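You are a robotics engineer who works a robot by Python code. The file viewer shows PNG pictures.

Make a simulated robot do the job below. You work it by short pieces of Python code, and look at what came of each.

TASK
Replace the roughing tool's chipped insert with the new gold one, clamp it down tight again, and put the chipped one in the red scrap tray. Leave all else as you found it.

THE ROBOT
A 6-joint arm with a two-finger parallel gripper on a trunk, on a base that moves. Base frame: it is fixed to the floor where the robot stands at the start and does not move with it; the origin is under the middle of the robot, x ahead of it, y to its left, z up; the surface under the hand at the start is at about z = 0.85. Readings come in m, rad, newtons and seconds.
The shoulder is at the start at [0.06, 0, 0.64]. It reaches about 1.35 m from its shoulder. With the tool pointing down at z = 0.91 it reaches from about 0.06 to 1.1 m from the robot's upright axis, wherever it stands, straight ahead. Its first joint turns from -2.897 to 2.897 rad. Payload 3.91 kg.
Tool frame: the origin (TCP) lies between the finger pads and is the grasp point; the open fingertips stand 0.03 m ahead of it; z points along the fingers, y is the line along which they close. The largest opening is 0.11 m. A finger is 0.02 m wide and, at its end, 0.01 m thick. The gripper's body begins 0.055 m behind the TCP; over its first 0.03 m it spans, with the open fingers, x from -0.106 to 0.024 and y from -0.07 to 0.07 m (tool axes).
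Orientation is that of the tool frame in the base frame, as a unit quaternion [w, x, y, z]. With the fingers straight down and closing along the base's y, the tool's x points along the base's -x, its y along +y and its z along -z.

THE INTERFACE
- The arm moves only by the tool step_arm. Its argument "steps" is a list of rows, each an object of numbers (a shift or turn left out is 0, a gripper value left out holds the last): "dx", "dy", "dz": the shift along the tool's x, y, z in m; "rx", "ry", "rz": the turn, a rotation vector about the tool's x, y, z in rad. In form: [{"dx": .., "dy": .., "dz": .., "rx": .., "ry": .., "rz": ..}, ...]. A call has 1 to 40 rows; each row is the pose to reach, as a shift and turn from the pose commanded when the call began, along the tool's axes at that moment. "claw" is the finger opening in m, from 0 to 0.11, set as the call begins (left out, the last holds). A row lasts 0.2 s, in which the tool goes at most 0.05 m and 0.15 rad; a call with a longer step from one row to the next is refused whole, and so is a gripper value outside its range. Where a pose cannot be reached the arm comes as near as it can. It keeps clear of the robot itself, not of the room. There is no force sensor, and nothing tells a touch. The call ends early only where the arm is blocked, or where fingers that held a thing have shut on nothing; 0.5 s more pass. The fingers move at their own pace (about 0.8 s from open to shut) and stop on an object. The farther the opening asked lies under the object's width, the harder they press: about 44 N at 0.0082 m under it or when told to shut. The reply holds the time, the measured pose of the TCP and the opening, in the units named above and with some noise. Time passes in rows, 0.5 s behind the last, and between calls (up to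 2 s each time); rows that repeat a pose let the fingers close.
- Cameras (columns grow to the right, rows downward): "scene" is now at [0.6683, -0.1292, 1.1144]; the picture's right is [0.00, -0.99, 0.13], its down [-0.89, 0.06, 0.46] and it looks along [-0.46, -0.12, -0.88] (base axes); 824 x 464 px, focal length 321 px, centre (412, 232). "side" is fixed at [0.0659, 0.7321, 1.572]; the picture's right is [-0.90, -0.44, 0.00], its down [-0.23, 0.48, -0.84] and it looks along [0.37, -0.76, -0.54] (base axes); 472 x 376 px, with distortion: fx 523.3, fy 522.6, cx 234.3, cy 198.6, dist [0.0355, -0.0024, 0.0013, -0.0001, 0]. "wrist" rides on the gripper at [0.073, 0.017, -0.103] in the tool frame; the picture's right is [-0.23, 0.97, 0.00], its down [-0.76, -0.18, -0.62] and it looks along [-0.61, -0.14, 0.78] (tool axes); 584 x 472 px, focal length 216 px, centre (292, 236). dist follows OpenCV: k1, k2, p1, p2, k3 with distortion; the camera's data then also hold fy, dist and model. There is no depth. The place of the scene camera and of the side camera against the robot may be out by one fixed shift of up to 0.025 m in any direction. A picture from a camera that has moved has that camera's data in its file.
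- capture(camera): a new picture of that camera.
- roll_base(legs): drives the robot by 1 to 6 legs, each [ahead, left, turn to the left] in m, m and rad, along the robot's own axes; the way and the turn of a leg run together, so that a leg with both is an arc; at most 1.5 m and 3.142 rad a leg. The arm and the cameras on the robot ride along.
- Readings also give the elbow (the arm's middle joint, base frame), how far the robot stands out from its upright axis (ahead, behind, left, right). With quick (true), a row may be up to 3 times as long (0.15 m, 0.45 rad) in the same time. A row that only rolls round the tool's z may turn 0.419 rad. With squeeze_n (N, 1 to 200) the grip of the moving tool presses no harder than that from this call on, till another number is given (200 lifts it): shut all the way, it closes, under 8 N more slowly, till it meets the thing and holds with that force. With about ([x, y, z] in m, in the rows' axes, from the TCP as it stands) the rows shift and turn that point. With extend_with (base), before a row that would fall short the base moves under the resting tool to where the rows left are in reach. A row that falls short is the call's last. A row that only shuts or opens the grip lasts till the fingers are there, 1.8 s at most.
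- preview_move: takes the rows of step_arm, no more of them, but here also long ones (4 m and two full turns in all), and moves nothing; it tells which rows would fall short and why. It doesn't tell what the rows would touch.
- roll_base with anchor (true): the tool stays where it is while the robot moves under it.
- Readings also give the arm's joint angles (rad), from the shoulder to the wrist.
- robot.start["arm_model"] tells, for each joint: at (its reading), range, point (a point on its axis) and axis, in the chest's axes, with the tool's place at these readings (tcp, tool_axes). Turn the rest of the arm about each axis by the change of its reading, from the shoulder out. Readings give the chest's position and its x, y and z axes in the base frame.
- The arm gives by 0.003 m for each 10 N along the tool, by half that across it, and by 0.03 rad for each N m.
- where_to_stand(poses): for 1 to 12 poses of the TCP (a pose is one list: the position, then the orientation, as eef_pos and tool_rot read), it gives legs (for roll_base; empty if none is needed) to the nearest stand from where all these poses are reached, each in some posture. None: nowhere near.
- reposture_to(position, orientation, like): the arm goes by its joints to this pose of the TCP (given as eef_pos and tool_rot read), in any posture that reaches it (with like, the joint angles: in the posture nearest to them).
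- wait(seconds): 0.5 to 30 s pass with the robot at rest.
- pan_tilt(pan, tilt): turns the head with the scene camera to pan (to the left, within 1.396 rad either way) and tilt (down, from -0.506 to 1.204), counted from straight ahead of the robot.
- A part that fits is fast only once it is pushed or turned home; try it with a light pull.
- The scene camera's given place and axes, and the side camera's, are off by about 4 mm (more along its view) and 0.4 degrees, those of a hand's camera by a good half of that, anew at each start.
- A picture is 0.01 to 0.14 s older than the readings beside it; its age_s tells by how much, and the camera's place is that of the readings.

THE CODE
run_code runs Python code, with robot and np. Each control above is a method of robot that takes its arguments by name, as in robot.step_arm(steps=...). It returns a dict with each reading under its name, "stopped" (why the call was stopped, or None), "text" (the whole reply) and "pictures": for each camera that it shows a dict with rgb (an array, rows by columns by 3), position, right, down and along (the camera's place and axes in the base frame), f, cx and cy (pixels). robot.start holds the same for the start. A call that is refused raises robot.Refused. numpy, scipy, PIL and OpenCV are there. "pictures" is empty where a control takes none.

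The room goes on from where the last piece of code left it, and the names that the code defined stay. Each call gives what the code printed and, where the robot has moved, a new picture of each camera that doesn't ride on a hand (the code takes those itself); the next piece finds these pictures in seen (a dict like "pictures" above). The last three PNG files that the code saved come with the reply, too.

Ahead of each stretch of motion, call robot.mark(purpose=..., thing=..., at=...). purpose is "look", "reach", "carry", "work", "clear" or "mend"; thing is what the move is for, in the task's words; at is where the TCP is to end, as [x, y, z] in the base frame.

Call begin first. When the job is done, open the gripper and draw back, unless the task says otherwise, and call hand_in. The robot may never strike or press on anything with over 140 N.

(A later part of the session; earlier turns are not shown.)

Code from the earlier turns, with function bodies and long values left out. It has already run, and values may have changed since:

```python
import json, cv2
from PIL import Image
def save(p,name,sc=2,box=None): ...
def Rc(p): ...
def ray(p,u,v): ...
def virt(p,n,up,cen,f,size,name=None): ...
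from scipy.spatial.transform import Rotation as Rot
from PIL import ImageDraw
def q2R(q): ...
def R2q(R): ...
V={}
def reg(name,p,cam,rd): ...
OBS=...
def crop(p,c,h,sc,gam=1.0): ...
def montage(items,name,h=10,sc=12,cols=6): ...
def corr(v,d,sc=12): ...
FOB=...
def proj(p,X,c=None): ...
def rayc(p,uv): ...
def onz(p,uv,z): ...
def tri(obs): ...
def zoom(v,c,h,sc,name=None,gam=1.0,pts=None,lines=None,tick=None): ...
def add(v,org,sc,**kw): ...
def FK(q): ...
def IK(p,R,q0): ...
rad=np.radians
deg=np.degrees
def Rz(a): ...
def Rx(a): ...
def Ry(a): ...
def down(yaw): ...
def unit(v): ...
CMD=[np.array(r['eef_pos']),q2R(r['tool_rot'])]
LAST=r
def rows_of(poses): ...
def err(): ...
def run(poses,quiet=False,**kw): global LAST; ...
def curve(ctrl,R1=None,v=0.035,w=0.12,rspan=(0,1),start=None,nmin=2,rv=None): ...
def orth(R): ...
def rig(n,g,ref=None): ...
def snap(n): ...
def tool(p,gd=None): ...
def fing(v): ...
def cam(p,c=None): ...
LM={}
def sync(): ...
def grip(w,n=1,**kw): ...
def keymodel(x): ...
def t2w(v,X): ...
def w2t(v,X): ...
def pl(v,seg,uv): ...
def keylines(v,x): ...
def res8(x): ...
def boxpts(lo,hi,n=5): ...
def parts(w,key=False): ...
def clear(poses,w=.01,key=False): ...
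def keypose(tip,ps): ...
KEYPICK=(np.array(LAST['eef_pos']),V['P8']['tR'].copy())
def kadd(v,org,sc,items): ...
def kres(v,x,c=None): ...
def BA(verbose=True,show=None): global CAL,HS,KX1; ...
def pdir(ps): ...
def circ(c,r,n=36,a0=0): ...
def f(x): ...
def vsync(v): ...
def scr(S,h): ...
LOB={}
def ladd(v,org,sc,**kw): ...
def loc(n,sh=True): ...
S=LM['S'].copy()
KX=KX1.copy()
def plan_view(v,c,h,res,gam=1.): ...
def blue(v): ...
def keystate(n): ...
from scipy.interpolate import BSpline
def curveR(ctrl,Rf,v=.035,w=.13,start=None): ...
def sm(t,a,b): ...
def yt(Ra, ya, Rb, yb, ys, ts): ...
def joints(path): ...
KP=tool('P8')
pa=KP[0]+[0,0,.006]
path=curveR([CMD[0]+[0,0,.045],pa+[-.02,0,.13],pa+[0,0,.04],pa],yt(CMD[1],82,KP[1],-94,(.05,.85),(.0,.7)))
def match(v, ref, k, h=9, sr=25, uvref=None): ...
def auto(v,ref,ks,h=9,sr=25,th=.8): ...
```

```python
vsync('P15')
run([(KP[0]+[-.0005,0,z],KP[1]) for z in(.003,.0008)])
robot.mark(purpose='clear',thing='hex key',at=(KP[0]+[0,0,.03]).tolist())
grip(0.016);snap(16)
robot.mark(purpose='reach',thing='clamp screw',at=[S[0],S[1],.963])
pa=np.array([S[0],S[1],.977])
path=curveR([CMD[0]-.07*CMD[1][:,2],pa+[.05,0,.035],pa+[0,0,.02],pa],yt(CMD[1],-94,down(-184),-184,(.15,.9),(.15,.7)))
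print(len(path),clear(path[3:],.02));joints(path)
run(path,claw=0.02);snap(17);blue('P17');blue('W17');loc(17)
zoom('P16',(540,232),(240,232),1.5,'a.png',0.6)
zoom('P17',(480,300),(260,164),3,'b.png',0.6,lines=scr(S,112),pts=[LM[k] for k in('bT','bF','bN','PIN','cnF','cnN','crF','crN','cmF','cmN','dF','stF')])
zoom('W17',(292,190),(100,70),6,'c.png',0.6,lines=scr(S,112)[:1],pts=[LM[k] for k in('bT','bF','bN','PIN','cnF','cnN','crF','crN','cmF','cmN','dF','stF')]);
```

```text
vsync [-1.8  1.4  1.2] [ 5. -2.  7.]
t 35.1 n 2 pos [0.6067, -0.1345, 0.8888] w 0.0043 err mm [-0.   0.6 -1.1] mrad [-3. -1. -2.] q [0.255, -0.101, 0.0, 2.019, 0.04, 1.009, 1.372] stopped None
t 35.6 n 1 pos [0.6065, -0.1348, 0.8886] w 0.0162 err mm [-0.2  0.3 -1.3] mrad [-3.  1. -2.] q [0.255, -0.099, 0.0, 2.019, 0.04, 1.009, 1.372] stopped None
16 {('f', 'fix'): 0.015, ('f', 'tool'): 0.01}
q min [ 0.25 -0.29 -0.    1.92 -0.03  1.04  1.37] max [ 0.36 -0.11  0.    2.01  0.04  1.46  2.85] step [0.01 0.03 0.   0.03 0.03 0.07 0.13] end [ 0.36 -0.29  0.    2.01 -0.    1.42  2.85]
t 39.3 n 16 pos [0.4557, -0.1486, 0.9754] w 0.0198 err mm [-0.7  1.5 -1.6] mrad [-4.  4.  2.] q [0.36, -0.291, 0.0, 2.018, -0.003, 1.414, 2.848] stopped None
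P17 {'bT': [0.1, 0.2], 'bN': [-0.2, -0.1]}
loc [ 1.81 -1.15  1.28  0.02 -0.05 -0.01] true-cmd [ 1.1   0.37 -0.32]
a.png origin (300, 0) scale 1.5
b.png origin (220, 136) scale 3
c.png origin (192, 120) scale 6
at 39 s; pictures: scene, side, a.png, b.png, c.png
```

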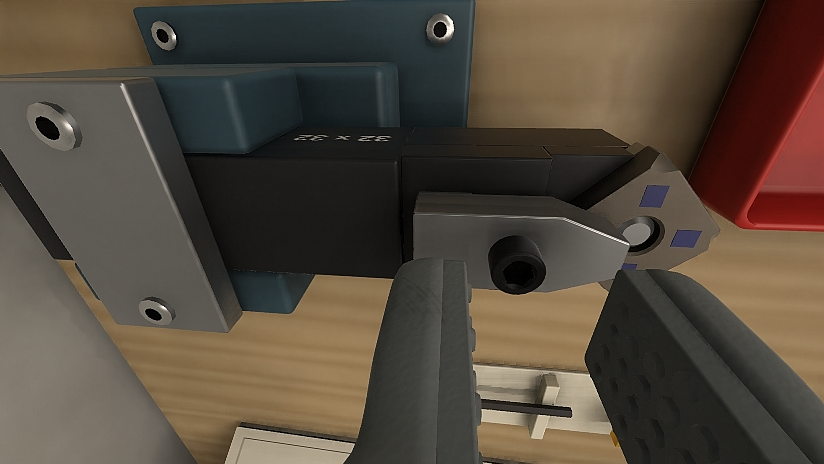

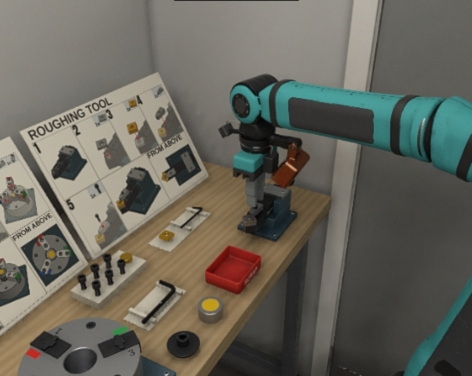

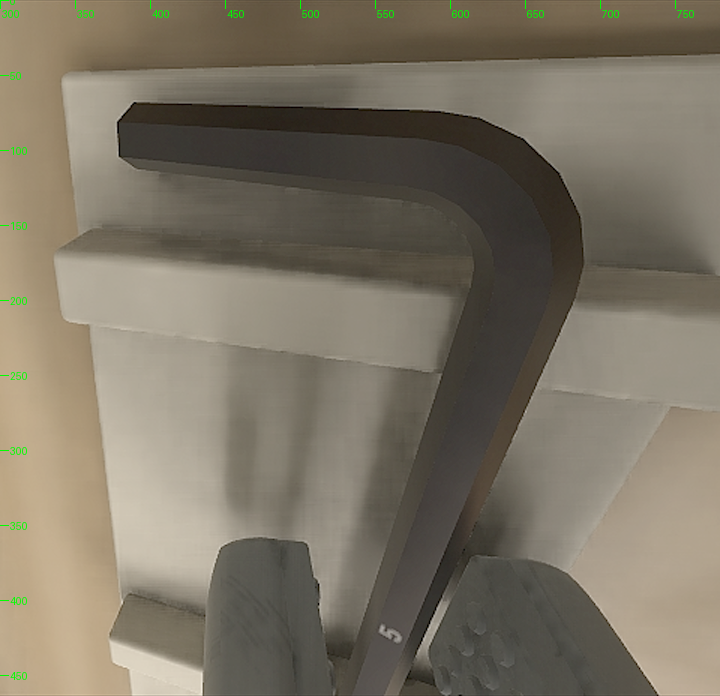

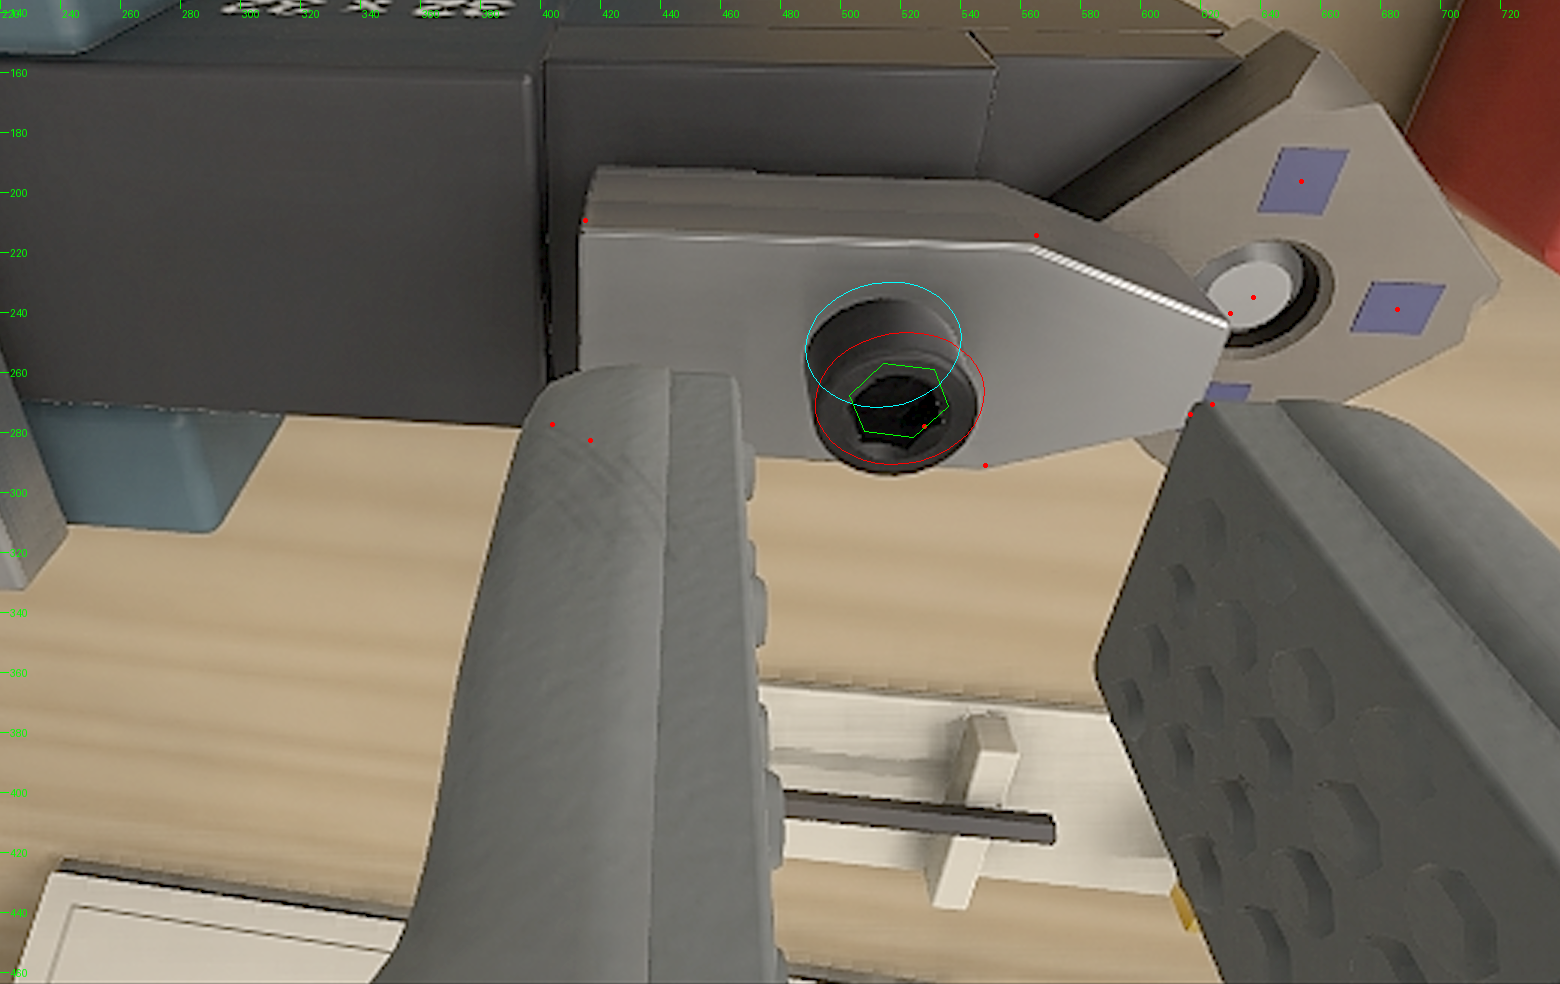

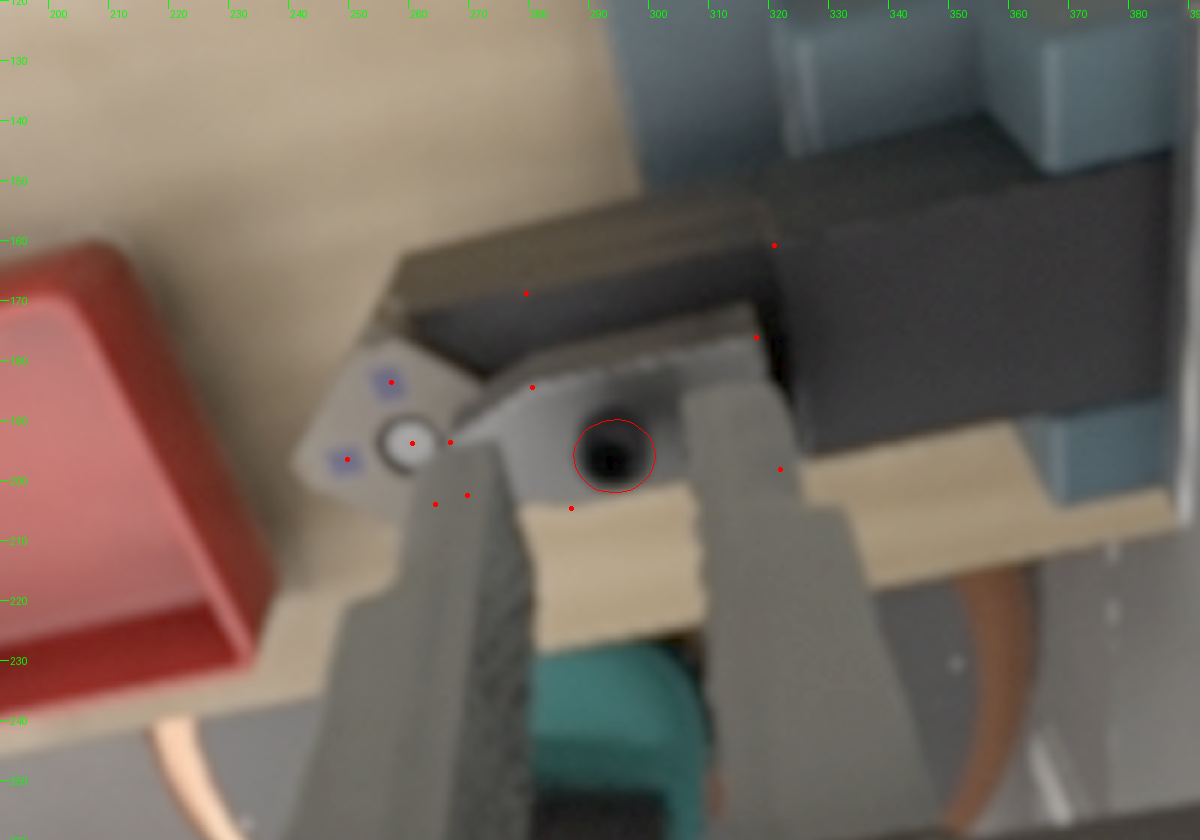

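```python
OBS['P17']=dict(LOB['P17'])
add('P17',(220,136),3,crN=(579,230),cmN=(1033,246),cnN=(1231,326),cmF=(982,469),dN=(996,66),stN=(533,74),PIN=(1250,295),S1=(897,415))
add('P17',(0,0),1,C4=(53,126),C3=(155.5,311),C5=(440,29.5),C6=(163.5,36),tpN=(125,82),tpF=(227,332))
add('W17',(192,120),6,bF=(388,384),bT=(345,461),PIN=(410,444),crF=(760,335),cmF=(530,387),cnF=(447,442),cmN=(566,507),S1=(612,458))
add('W9',(310,150),11,C5=(795,53));add('W9',(92,40),4,C6=(952,523))
FOB['P17']={(-1,1):(220+740/3,136+373/3),(-1,-1):(220+1198/3,136+402/3),(1,-1):(220+1093/3,136+668/3)}
FOB['W17']={(1,1):(192+685/6,120+394/6),(1,-1):(192+497/6,120+441/6)}
BA(show=('S','P','b','c','d','s','h','C'))
print((tool('P17')[0]-LM['S'])*1000,(tool('P17')[0]-LM['S1'])*1000)
```

```text
P0 {} rms 0.22
P5 {'shF': (-0.7, 0.2), 'dF': (0.2, -0.7)} rms 0.25
P4 {'Y': (-0.8, -0.1)} rms 0.22
W0 {'FR': (0.6, -0.5), 'C3': (-0.8, -0.1)} rms 0.35
P7 {} rms 0.41
W7 {'r1NL': (0.1, -1.0), 'r2NR': (1.8, -0.5)} rms 0.4
P8 {} rms 0.73
W8 {'r2FL': (-0.5, 1.1)} rms 0.41
P9 {} rms 0.54
W9 {'S': (-0.9, 0.4)} rms 0.37
P10 {} rms 0.57
W10 {} rms 0.25
P17 {} rms 0.52
W17 {} rms 0.24
P5 fing [[-0.5, -0.7], [-0.6, 0.8], [-1.1, -0.8], [-0.5, -0.2]]
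P0 fing [[1.6, -0.7], [2.0, 0.5]]
W0 fing [[-1.0, -1.3], [-0.2, 2.2], [-0.4, -0.3], [0.3, 3.4]]
P7 fing [[1.1, 1.6], [-1.4, 0.6], [-0.7, -0.6]]
W7 fing [[-1.8, 0.6], [0.1, -0.1]]
P9 fing [[0.5, 0.9]]
P17 fing [[3.1, 1.5], [-2.7, -0.5], [-0.8, -3.0]]
W17 fing [[-0.9, 1.0], [0.7, -0.5]]
P8 key [ 0.2  0.4 -0.2 -0.1  0.2  0.2 -0.4 -0.2 -0.3  0.1 -0.1 -0.   0.1  0.1  0.4 -1.1]
W8 key [ 0.   0.8  0.5 -0.6 -0.7]
P9 key [ 0.4 -0.4 -0.1  0.2 -0.  -0.2 -0.1  0.2  0.5]
W9 key [ 0.3  0.6 -0.3 -0.4 -0.6]
P10 key [ 0.3  0.1 -0.4  0.  -0.   0.6 -0.5  0.  -0.2]
CAL [-2.1 -3.9 -0.2 -2.   9.4 -6.9  0.6 -0.6 -0.8  1.5  0.6 -1.1  0.1 -0.7 12.6 -6.3 -8.3  0.2 -0.1  0.1] [ 0.0018 -0.0004 -0.0035]
sd [0.2 0.2 0.7 1.2 1.3 0.5 0.4 0.3 0.7 1.3 1.3 1.3 0.2 0.7 0.1 0.1 0.1 0.1 0.2 0.2] [-0.0499 -0.0001  0.0231 -0.0056  0.0005  0.0029  0.0328] 133.64160095853862 11
g 0 [-1.1  0.8 -0.3  2.2  0.3  0. ]
g 10 [ 0.4  0.6 -0.1 -0.3  0.5 -1.2]
g 17 [ 1.3 -0.6  0.6  0.2 -0.5  0.8]
g 7 [-0.3  0.4  0.8 -0.5  0.4 -0.6]
g 8 [-1.5  0.   0.3 -0.2  0.5 -0.6]
g 9 [ 1.1 -1.5 -1.4 -0.8 -0.7  0.7]
C1 [ 0.4957 -0.1698  0.8639] [0.6 0.6 1. ]
C2 [ 0.4891 -0.2674  0.8632] [0.7 0.8 1.1]
C3 [ 0.4745 -0.24    0.9311] [0.6 0.6 0.8]
C4 [ 0.4269 -0.2369  0.931 ] [0.6 0.6 0.8]
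C5 [ 0.4146 -0.1651  0.8643] [0.6 0.6 1. ]
C6 [ 0.4088 -0.2613  0.8651] [0.7 1.4 1.6]
PIN [ 0.4579 -0.1221  0.9218] [0.6 0.5 0.8]
S [ 0.4559 -0.1498  0.9375] [0.6 0.6 0.8]
S1 [ 0.4562 -0.1497  0.938 ] [0.6 0.5 0.8]
bF [ 0.4672 -0.1229  0.9226] [0.5 0.5 0.8]
bN [ 0.4485 -0.1217  0.9226] [0.6 0.5 0.8]
bT [ 0.4585 -0.1129  0.9226] [0.6 0.5 0.8]
cmF [ 0.4654 -0.1422  0.9321] [0.5 0.5 0.8]
cmN [ 0.4477 -0.1414  0.9321] [0.6 0.5 0.8]
cnF [ 0.4612 -0.1296  0.9318] [0.6 0.5 0.8]
cnN [ 0.4535 -0.129   0.932 ] [0.6 0.5 0.8]
crF [ 0.4635 -0.1701  0.9321] [0.6 0.6 0.8]
crN [ 0.4457 -0.1689  0.9328] [0.6 0.6 0.8]
dF [ 0.4721 -0.1431  0.9193] [0.5 0.5 0.9]
hF [ 0.4737 -0.1232  0.892 ] [0.6 0.5 0.9]
hT [ 0.4592 -0.1069  0.8918] [0.6 0.5 0.8]
shF [ 0.4749 -0.1234  0.9095] [0.6 0.5 0.9]
stF [ 0.47   -0.1746  0.9222] [0.6 0.6 0.8]
[ 1.0237  0.615  38.5109] [ 0.7783  0.469  37.9671]
at 39 s; pictures: none, as the robot has not moved
```

```python
S=np.r_[(LM['S'][:2]+LM['S1'][:2])/2,LM['S'][2]];S0=S.copy()
vsync('P17')
def spin(y0,y1,z0,z1,**kw):
    global LAST
    tot=rad(y1-y0);n=int(np.ceil(abs(tot)/.41))+1;wt=np.ones(n);wt[0]=wt[-1]=.5;a=np.cumsum(wt)/wt.sum()
    LAST=robot.step_arm(steps=[dict(rz=float(-tot*t),dz=float(-(z1-z0)*t)) for t in a],**kw)
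    CMD[0]=CMD[0]-(z1-z0)*CMD[1][:,2];CMD[1]=CMD[1]@Rz(-tot);e,w=err()
    print('t',LAST['time_s'],'pos',LAST['eef_pos'],'w',LAST['width'],'err',e.round(1),w.round(0),'q6',LAST['joint angles'][-1],LAST['stopped'])
    if LAST['stopped']:print(LAST['text']);raise RuntimeError('stopped')
at=lambda z:np.array([S[0],S[1],z])
run([(at(z),down(-184)) for z in(.972,.966,.963)])
grip(0.0,squeeze_n=35);snap(18)
robot.mark(purpose='work',thing='unscrew the clamp screw',at=at(.964).tolist())
try: spin(-184,146,.963,.964)
except robot.Refused as e: print('refused',e)
snap(19)
zoom('P18',(480,300),(200,130),3,'a.png',0.6)
zoom('P19',(480,300),(200,130),3,'b.png',0.6);
```

```text
vsync [ 0.5  0.9 -1. ] [-4. -1.  4.]
t 40.3 n 3 pos [0.4551, -0.1504, 0.9634] w 0.0198 err mm [-1.  -0.6  0.4] mrad [-4.  2. -6.] q [0.361, -0.29, 0.0, 2.039, -0.003, 1.393, 2.857] stopped None
t 40.8 n 1 pos [0.4541, -0.1493, 0.9628] w 0.0091 err mm [-2.   0.5 -0.2] mrad [-2.  4. -6.] q [0.361, -0.29, 0.0, 2.04, -0.003, 1.393, 2.855] stopped None
t 44.6 pos [0.4551, -0.1497, 0.9639] w 0.0089 err [-1.   0.1 -0.1] [ 3. -5. -3.] q6 -2.913 None
a.png origin (280, 170) scale 3
b.png origin (280, 170) scale 3
at 45 s; pictures: scene, side, a.png, b.png
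```

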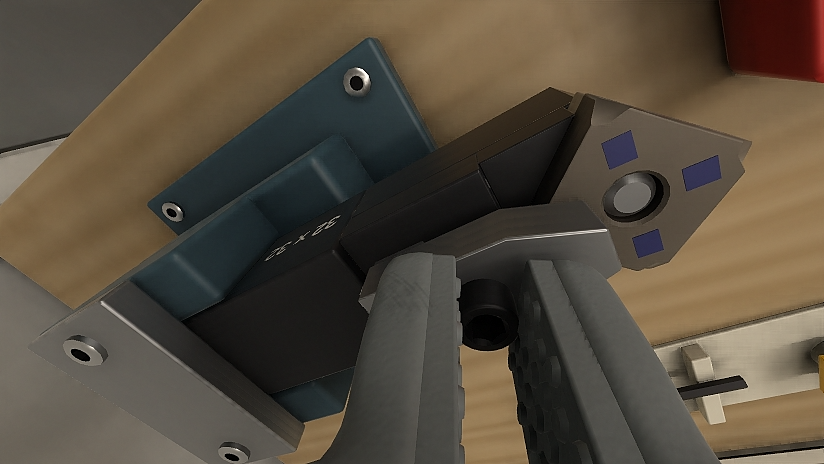

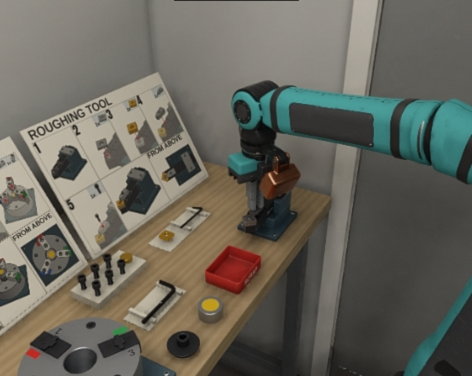

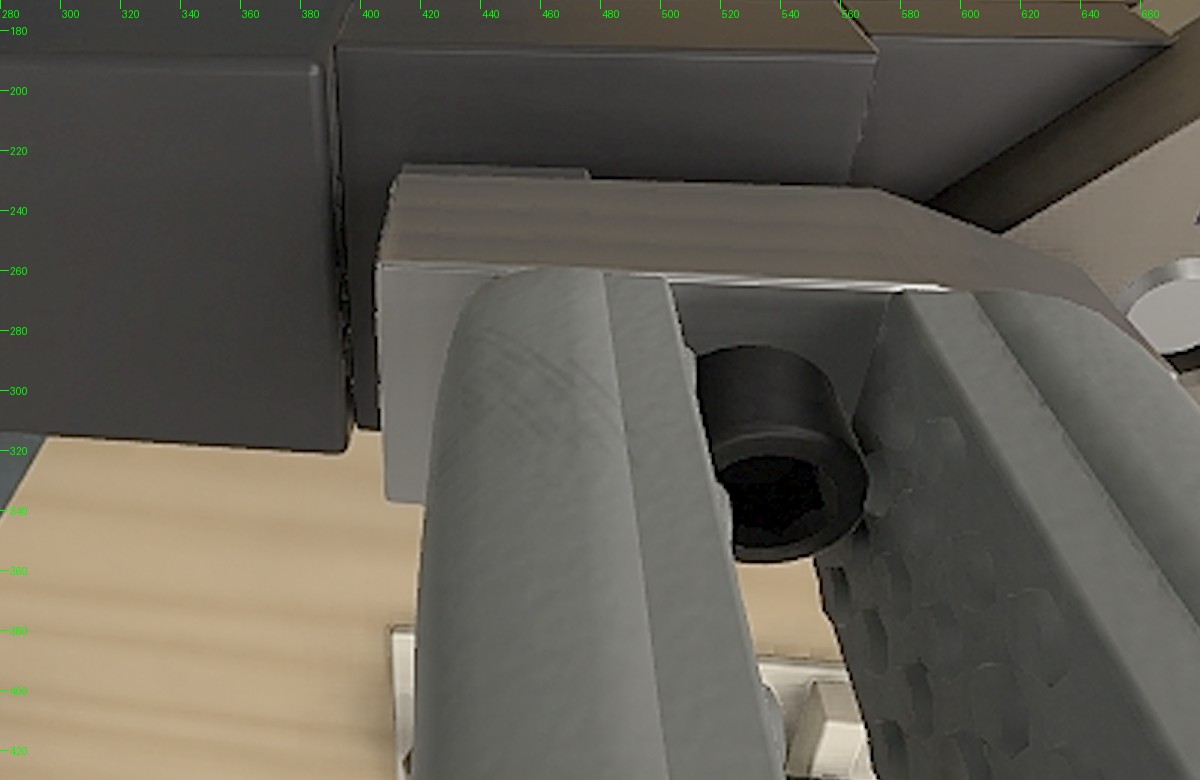

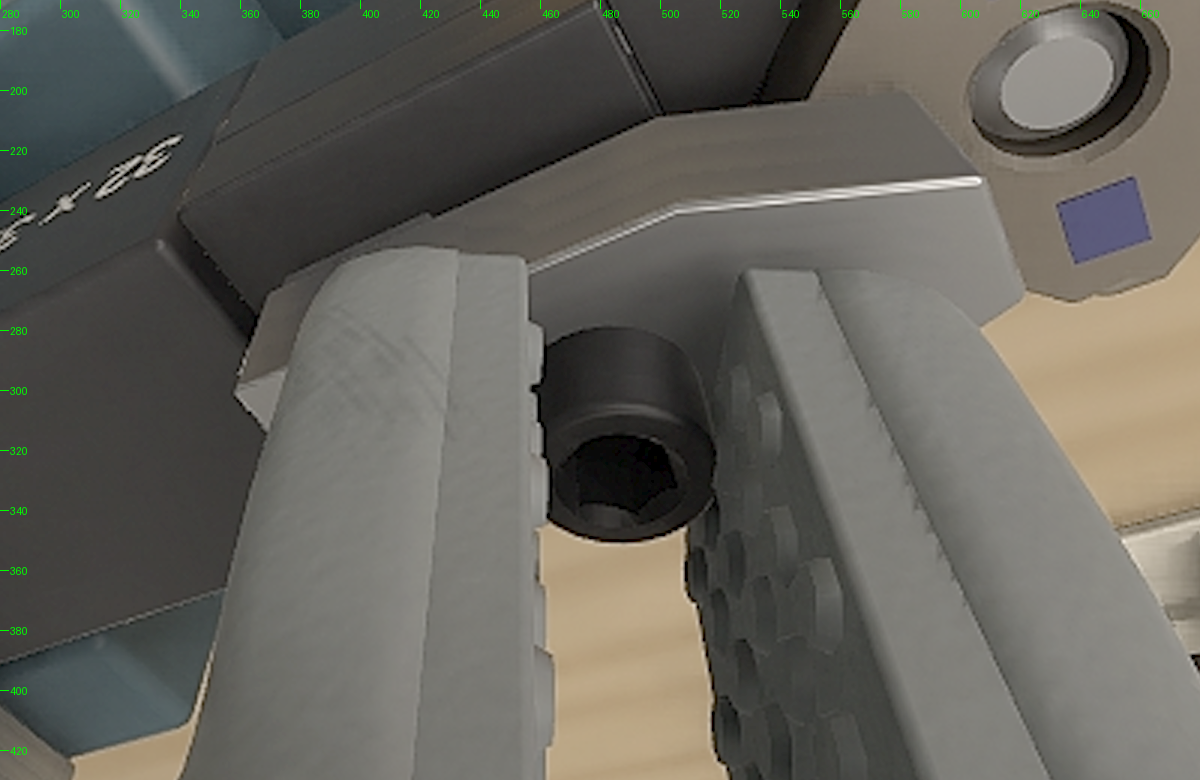

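```python
grip(0.017);spin(146,-184,.964,.964);grip(0.0);snap(20)
for n in(18,19,20):
    blue('P%d'%n);blue('W%d'%n);auto('P%d'%n,'P17',['C4','C5','C6'],10,25);loc(n)
def pv(items,name,h=.008,res=.00004,gam=.5):
    ims=[]
    for v,c in items:
        im=Image.fromarray(plan_view(v,c,h,res,gam)[0].astype(np.uint8));d=ImageDraw.Draw(im);n=im.width;r_=.0047/res
        d.ellipse([n/2-r_,n/2-r_,n/2+r_,n/2+r_],outline=(255,0,0));d.line([n/2-8,n/2,n/2+8,n/2],fill=(255,0,0));d.line([n/2,n/2-8,n/2,n/2+8],fill=(255,0,0));d.text((3,3),f'{v} {c[2]:.4f}',fill=(0,255,0));ims.append(np.array(im))
    Image.fromarray(np.hstack(ims)).save(name)
pv([('P17',at(.938)),('P18',at(.938)),('P19',at(.939)),('P20',at(.939))],'a.png')
zoom('P20',(480,300),(200,130),3,'b.png',0.6);
```

```text
t 45.2 n 1 pos [0.4541, -0.15, 0.9656] w 0.0168 err mm [-2.  -0.2  1.6] mrad [ 3. -5. -3.] q [0.365, -0.293, 0.0, 2.039, 0.003, 1.391, -2.911] stopped None
t 49.0 pos [0.4555, -0.1509, 0.9643] w 0.0168 err [-0.6 -1.1  0.3] [-2. -2. -2.] q6 2.852 None
t 49.5 n 1 pos [0.4555, -0.1506, 0.9643] w 0.0083 err mm [-0.6 -0.8  0.3] mrad [-2. -2. -2.] q [0.363, -0.291, 0.0, 2.04, 0.0, 1.389, 2.852] stopped None
P18 {'bT': [0.2, 0.1], 'bN': [-0.1, -0.3], 'C5': [-0.1, 0.2], 'C6': [0.0, -0.0]}
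loc [ 2.11 -0.3  -0.32 -0.05 -0.3   0.19] true-cmd [ 0.16  0.15 -0.52]
P19 {'bF': [-0.2, 0.4], 'bT': [1.2, -0.0], 'bN': [-0.4, -0.2], 'C4': [0.9, -0.6], 'C5': [-0.7, -0.1], 'C6': [-0.6, 0.8]}
loc [ 1.03  0.17 -0.82 -0.08  0.4   0.7 ] true-cmd [ 0.08  0.22 -0.92]
P20 {'bN': [0.1, 0.5], 'C5': [-0.0, -0.2], 'C6': [0.2, -0.1]}
W20 {'bF': [0.3, -0.1]}
loc [ 0.38  1.15 -0.72  0.68  0.21 -0.75] true-cmd [-0.17  0.31 -0.42]
b.png origin (280, 170) scale 3
at 50 s; pictures: scene, side, a.png, b.png
```

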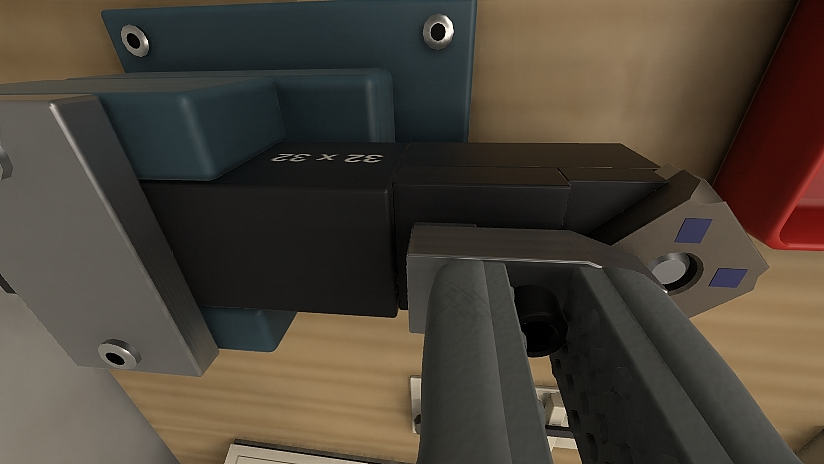

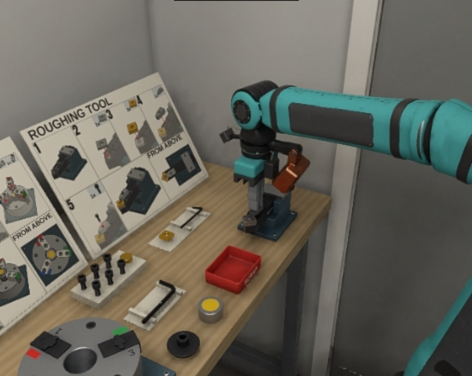

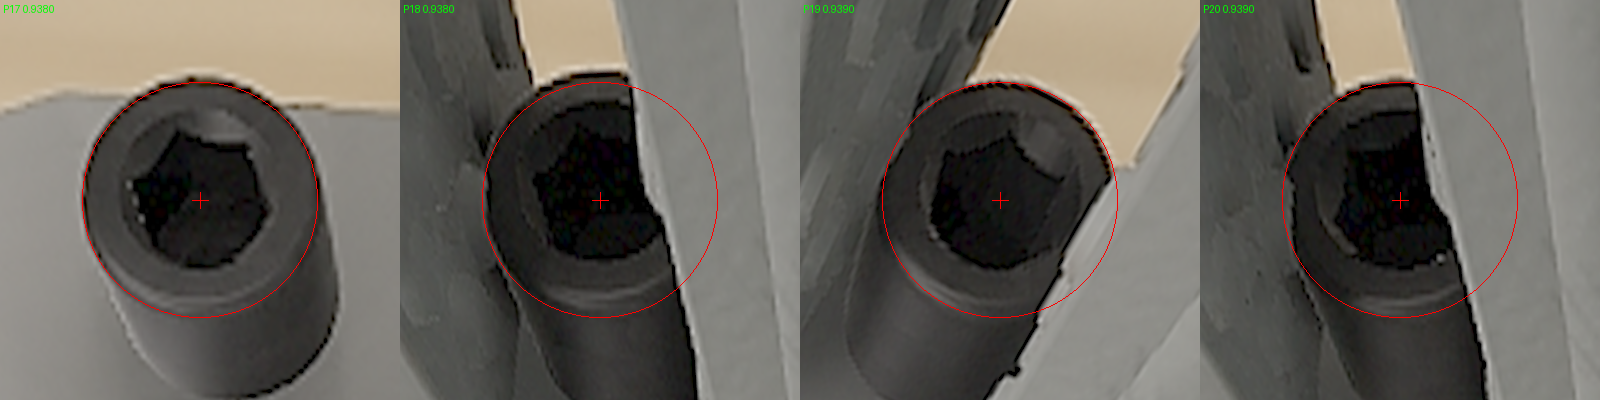

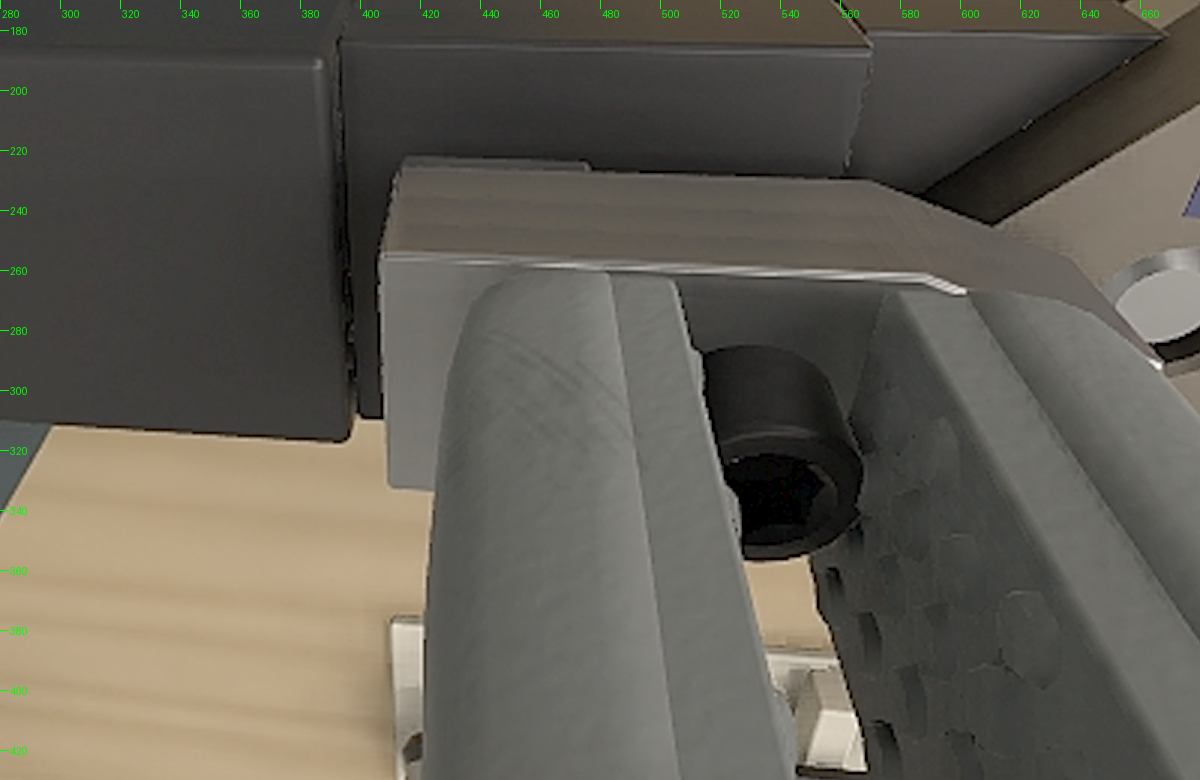

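```python
def locS(n,sh=False):
    blue('P%d'%n);blue('W%d'%n);auto('P%d'%n,'P17',['C4','C5','C6'],10,25);loc(n,sh);return (tool('P%d'%n)[0]-CMD[0])*1000
N=20;TURN=85+330;zg=.964
def unscrew_go():
    global N,TURN,zg
    spin(-184,146,zg,zg+.00092+.0015);TURN+=330;zg+=.00092;N+=1;snap(N);return locS(N)
def rewind():
    grip(0.017);spin(146,-184,zg+.0015,zg);grip(0.0)
items=[]
for i in range(2):
    if i:rewind()
    d=unscrew_go();items.append(('P%d'%N,at(zg-.025)))
    if d[2]>-1.3:break
print(TURN);pv(items,'a.png')
zoom('P%d'%N,(480,300),(200,130),3,'b.png',0.6);
```

```text
t 53.3 pos [0.4548, -0.1504, 0.9638] w 0.0082 err [-1.3 -0.6 -2.6] [ 4. -1. -5.] q6 -2.909 None
loc [ 1.28  0.92  0.62  0.83  0.62 -1.88] true-cmd [ 0.03  0.28 -2.  ]
t 53.8 n 1 pos [0.4548, -0.149, 0.9652] w 0.0174 err mm [-1.3  0.8 -1.2] mrad [ 4. -1. -5.] q [0.365, -0.293, 0.0, 2.037, 0.005, 1.395, -2.908] stopped None
t 57.6 pos [0.4546, -0.1505, 0.9651] w 0.0174 err [-1.5 -0.7  0.2] [ 2. -0. -6.] q6 2.852 None
t 58.6 n 1 pos [0.4546, -0.1503, 0.9651] w 0.0087 err mm [-1.5 -0.5  0.2] mrad [ 2.  2. -6.] q [0.363, -0.291, 0.0, 2.037, 0.0, 1.395, 2.852] stopped None
t 62.4 pos [0.4554, -0.1504, 0.9665] w 0.0087 err [-0.7 -0.6 -0.8] [ 7.  2. -1.] q6 -2.915 None
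loc [ 0.95  0.75 -1.14  0.18 -0.16 -0.65] true-cmd [ 0.3   0.11 -1.98]
1075
b.png origin (280, 170) scale 3
at 62 s; pictures: scene, side, a.png, b.png
```

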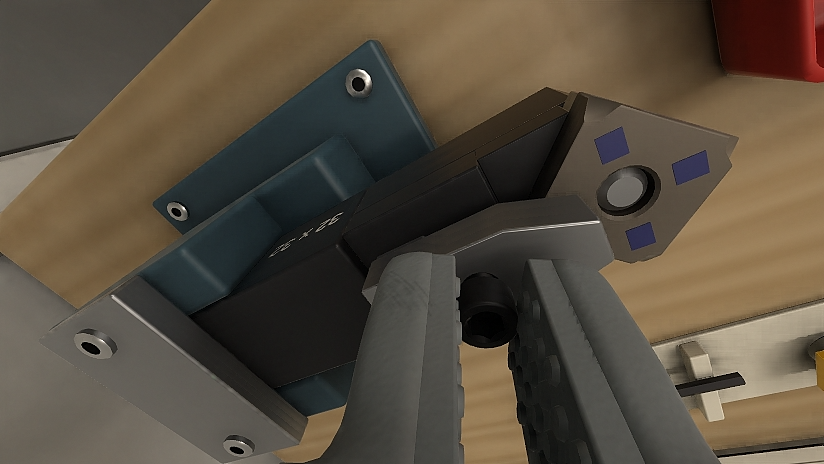

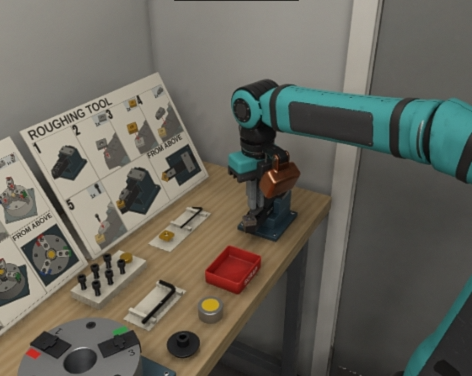

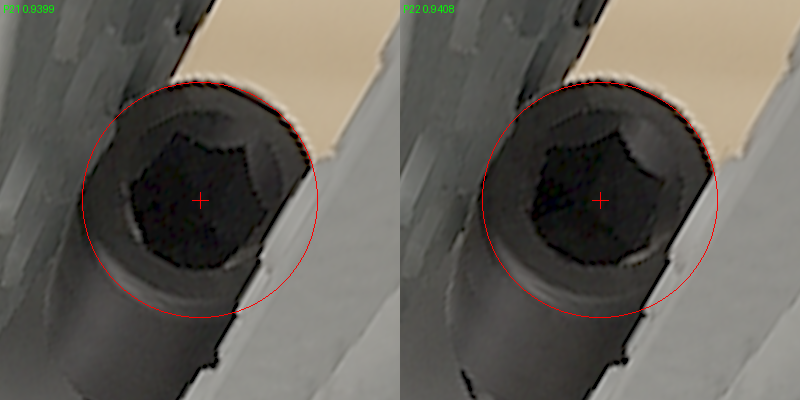

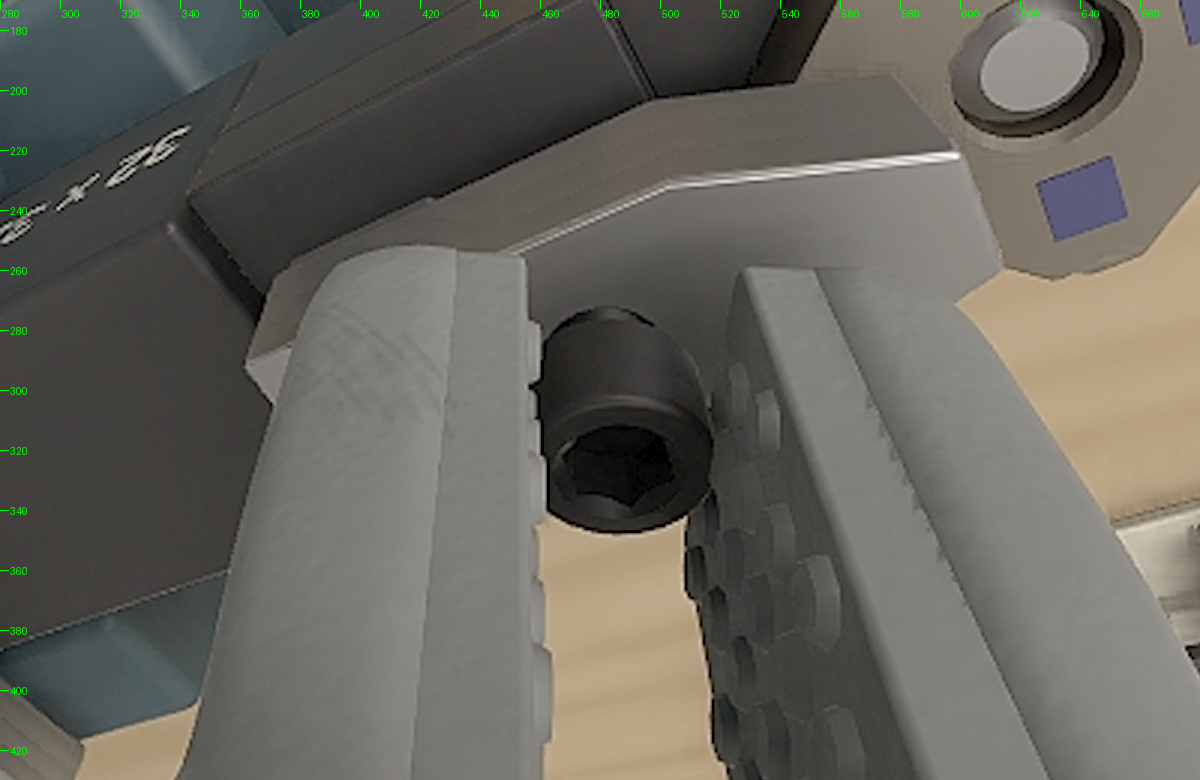

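```python
items=[]
for i in range(4):
    rewind()
    d=unscrew_go();items.append(('P%d'%N,at(zg-.025)))
    if d[2]>-1.3 or d[2]<-2.7:break
print(TURN,zg);pv(items,'a.png')
zoom('P%d'%N,(480,300),(200,130),3,'b.png',0.6);
```

```text
t 63.2 n 1 pos [0.4545, -0.1502, 0.9671] w 0.0167 err mm [-1.6 -0.4 -0.2] mrad [ 7.  2. -1.] q [0.368, -0.291, 0.0, 2.033, 0.005, 1.4, -2.916] stopped None
t 67.0 pos [0.4562, -0.1501, 0.9655] w 0.0167 err [ 0.1 -0.3 -0.3] [ 0.  2. -6.] q6 2.854 None
t 68.0 n 1 pos [0.4546, -0.1493, 0.9667] w 0.0086 err mm [-1.5  0.5  0.9] mrad [ 0.  2. -6.] q [0.363, -0.291, 0.0, 2.037, 0.0, 1.395, 2.855] stopped None
t 71.8 pos [0.4555, -0.1501, 0.9681] w 0.0082 err [-0.6 -0.3 -0.2] [ 3. -3. -3.] q6 -2.913 None
loc [ 0.94  0.35 -2.12  0.87  0.44 -1.55] true-cmd [ 0.39  0.   -2.28]
t 72.3 n 1 pos [0.4533, -0.1508, 0.968] w 0.0175 err mm [-2.8 -1.  -0.3] mrad [ 3. -3. -1.] q [0.368, -0.293, 0.0, 2.032, 0.005, 1.4, -2.916] stopped None
t 76.2 pos [0.4547, -0.1505, 0.9664] w 0.0175 err [-1.4 -0.7 -0.4] [ 2. -0. -6.] q6 2.85 None
t 77.4 n 1 pos [0.454, -0.1501, 0.9671] w 0.0087 err mm [-2.1 -0.3  0.3] mrad [ 2. -0. -6.] q [0.365, -0.291, 0.0, 2.033, 0.003, 1.4, 2.852] stopped None
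t 82.0 pos [0.4545, -0.1506, 0.9678] w 0.0087 err [-1.6 -0.8 -1.4] [-3.  5. -1.] q6 -2.909 None
loc [ 1.73  1.3  -0.56  0.18  0.14 -0.48] true-cmd [ 0.18  0.45 -1.94]
t 83.3 n 1 pos [0.4559, -0.15, 0.9687] w 0.0169 err mm [-0.2 -0.2 -0.5] mrad [-4.  1. -3.] q [0.361, -0.291, 0.0, 2.032, -0.003, 1.4, -2.908] stopped None
t 87.0 pos [0.4536, -0.1492, 0.968] w 0.0169 err [-2.5  0.6  0.3] [-2. -4. -2.] q6 2.85 None
t 87.5 n 1 pos [0.4538, -0.1502, 0.9683] w 0.0087 err mm [-2.3 -0.4  0.6] mrad [-2. -2. -2.] q [0.363, -0.293, 0.0, 2.033, 0.0, 1.398, 2.85] stopped None
t 91.3 pos [0.454, -0.1502, 0.9702] w 0.0086 err [-2.1 -0.4  0.1] [ 6.  0. -1.] q6 -2.915 None
loc [ 1.48  0.41 -0.54  0.17  0.25 -1.41] true-cmd [-0.57 -0.03 -0.44]
2065 0.9686000000000001
b.png origin (280, 170) scale 3
at 91 s; pictures: scene, side, a.png, b.png
```

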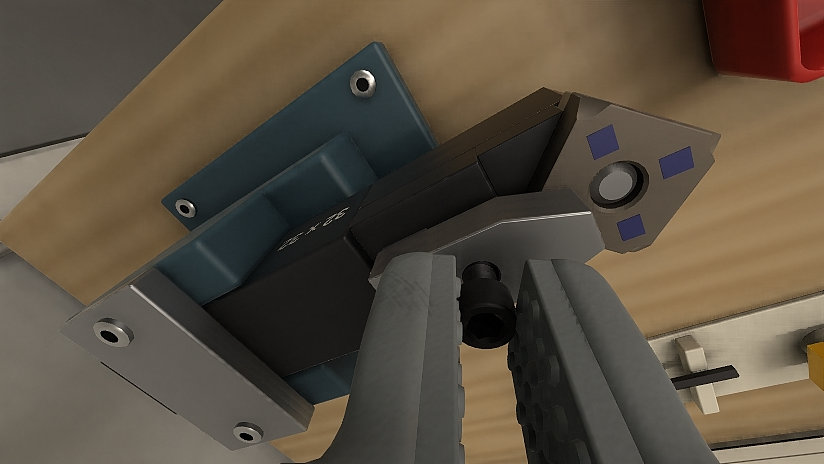

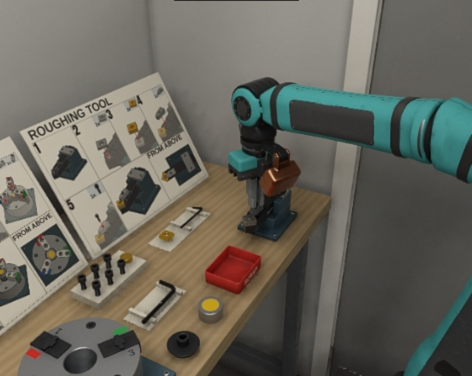

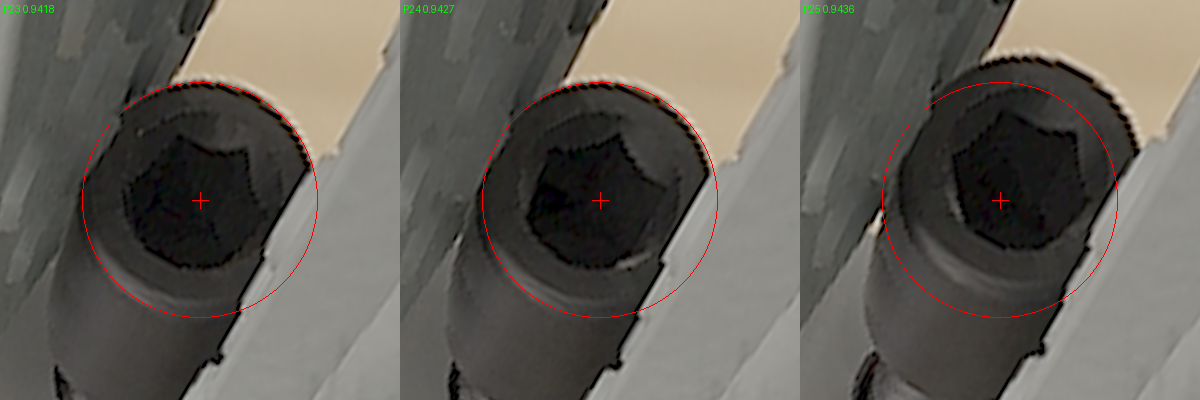

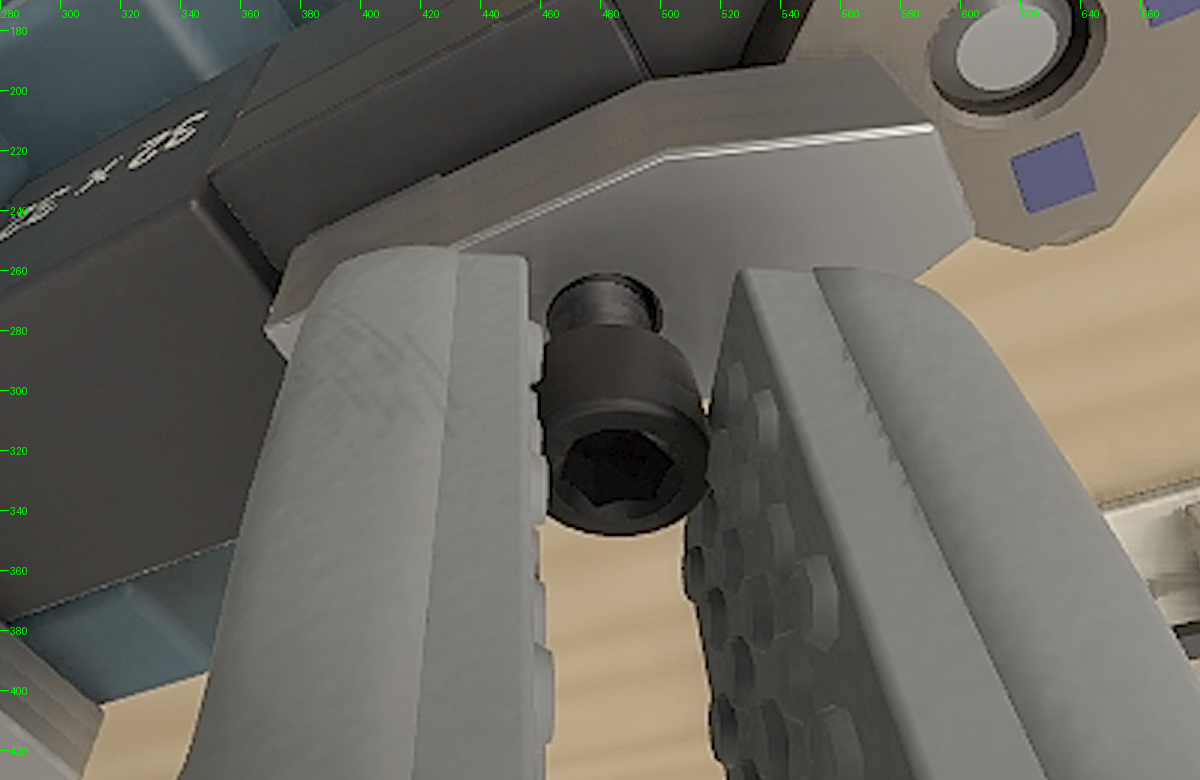

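```python
PIN=LM['PIN'].copy();ax=unit((LM['C1']-LM['C2'])*[1,1,0]);TY=deg(np.arctan2(-ax[0],ax[1]));lat=np.cross(ax,[0,0,1])
print('tool yaw',TY,deg(np.arctan2(-(PIN-S)[0],(PIN-S)[1])))
def tf(X):d=np.asarray(X)-S;return np.array([d@ax*1000,d@lat*1000,X[2]*1000]).round(1)
for k in('PIN','bT','bF','bN','cnF','cnN','cmF','cmN','crF','crN','dF','stF','shF','hF','C3','C4'):print(k,tf(LM[k]))
print('plate',tf(onz('P17',OBS['P17']['tpN'],.930)),tf(onz('P17',OBS['P17']['tpF'],.930)),'step',tf(onz('P17',OBS['P17']['stN'],.9222)),tf(onz('P17',OBS['P17']['dN'],.9193)))
def T(a,b,z):X=S+ax*a/1000+lat*b/1000;X[2]=z;return X
pc=T(-3,0,.9548)
robot.mark(purpose='reach',thing='clamp with its loose screw',at=pc.tolist())
run([(at(zg+.0005),down(146))])
grip(0.032);snap(26)
run(curve([T(-3,0,.967)],down(90+TY),w=.14));snap(27);locS(27,True)
zoom('P27',(412,232),(412,232),2,'a.png',0.6,pts=[LM[k] for k in('bT','bF','bN','PIN','cnF','cnN','crF','crN','cmF','cmN','dF','stF')]);
```

```text
tool yaw -3.8368110983511663 -3.7590259985600065
PIN [ 27.7  -0.  921.8]
bT [ 37.   -0.  922.6]
bF [ 27.5   9.3 922.6]
bN [ 27.4  -9.4 922.6]
cnF [ 20.4   3.8 931.8]
cnN [ 20.5  -4.  932. ]
cmF [  8.2   8.8 932.1]
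cmN [  7.8  -8.8 932.1]
crF [-19.8   8.8 932.1]
crN [-19.8  -9.1 932.8]
dF [  7.7  15.6 919.3]
stF [-23.8  15.6 922.2]
shF [ 27.5  17.1 909.5]
hF [ 27.7  15.8 892. ]
C3 [-88.8  24.4 931.1]
C4 [-88.9 -23.3 931. ]
plate [-70.9 -30.9 930. ] [-71.6  31.5 930. ] step [-24.  -15.4 922.2] [  7.4 -15.8 919.3]
t 91.8 n 1 pos [0.4553, -0.1497, 0.9688] w 0.0086 err mm [-0.8  0.1 -0.3] mrad [ 5.  3. -1.] q [0.367, -0.291, 0.0, 2.03, 0.005, 1.405, -2.913] stopped None
t 92.3 n 1 pos [0.455, -0.1502, 0.9687] w 0.0316 err mm [-1.1 -0.4 -0.4] mrad [ 5.  3. -3.] q [0.367, -0.291, 0.0, 2.03, 0.005, 1.405, -2.913] stopped None
t 94.7 n 9 pos [0.4538, -0.1536, 0.9659] w 0.0316 err mm [-2.  -0.9 -1.1] mrad [-0. -3. -5.] q [0.372, -0.291, 0.0, 2.033, 0.003, 1.396, -1.873] stopped None
weak P27 C5 0.74
weak P27 C6 0.31
P27 {'bF': [-0.2, 0.4], 'bT': [0.3, -0.6], 'bN': [0.0, 0.1]}
loc [ 1.66  0.85  0.88  0.03 -0.03 -0.08] true-cmd [-0.39  0.   -0.22]
a.png origin (0, 0) scale 2
at 95 s; pictures: scene, side, a.png
```

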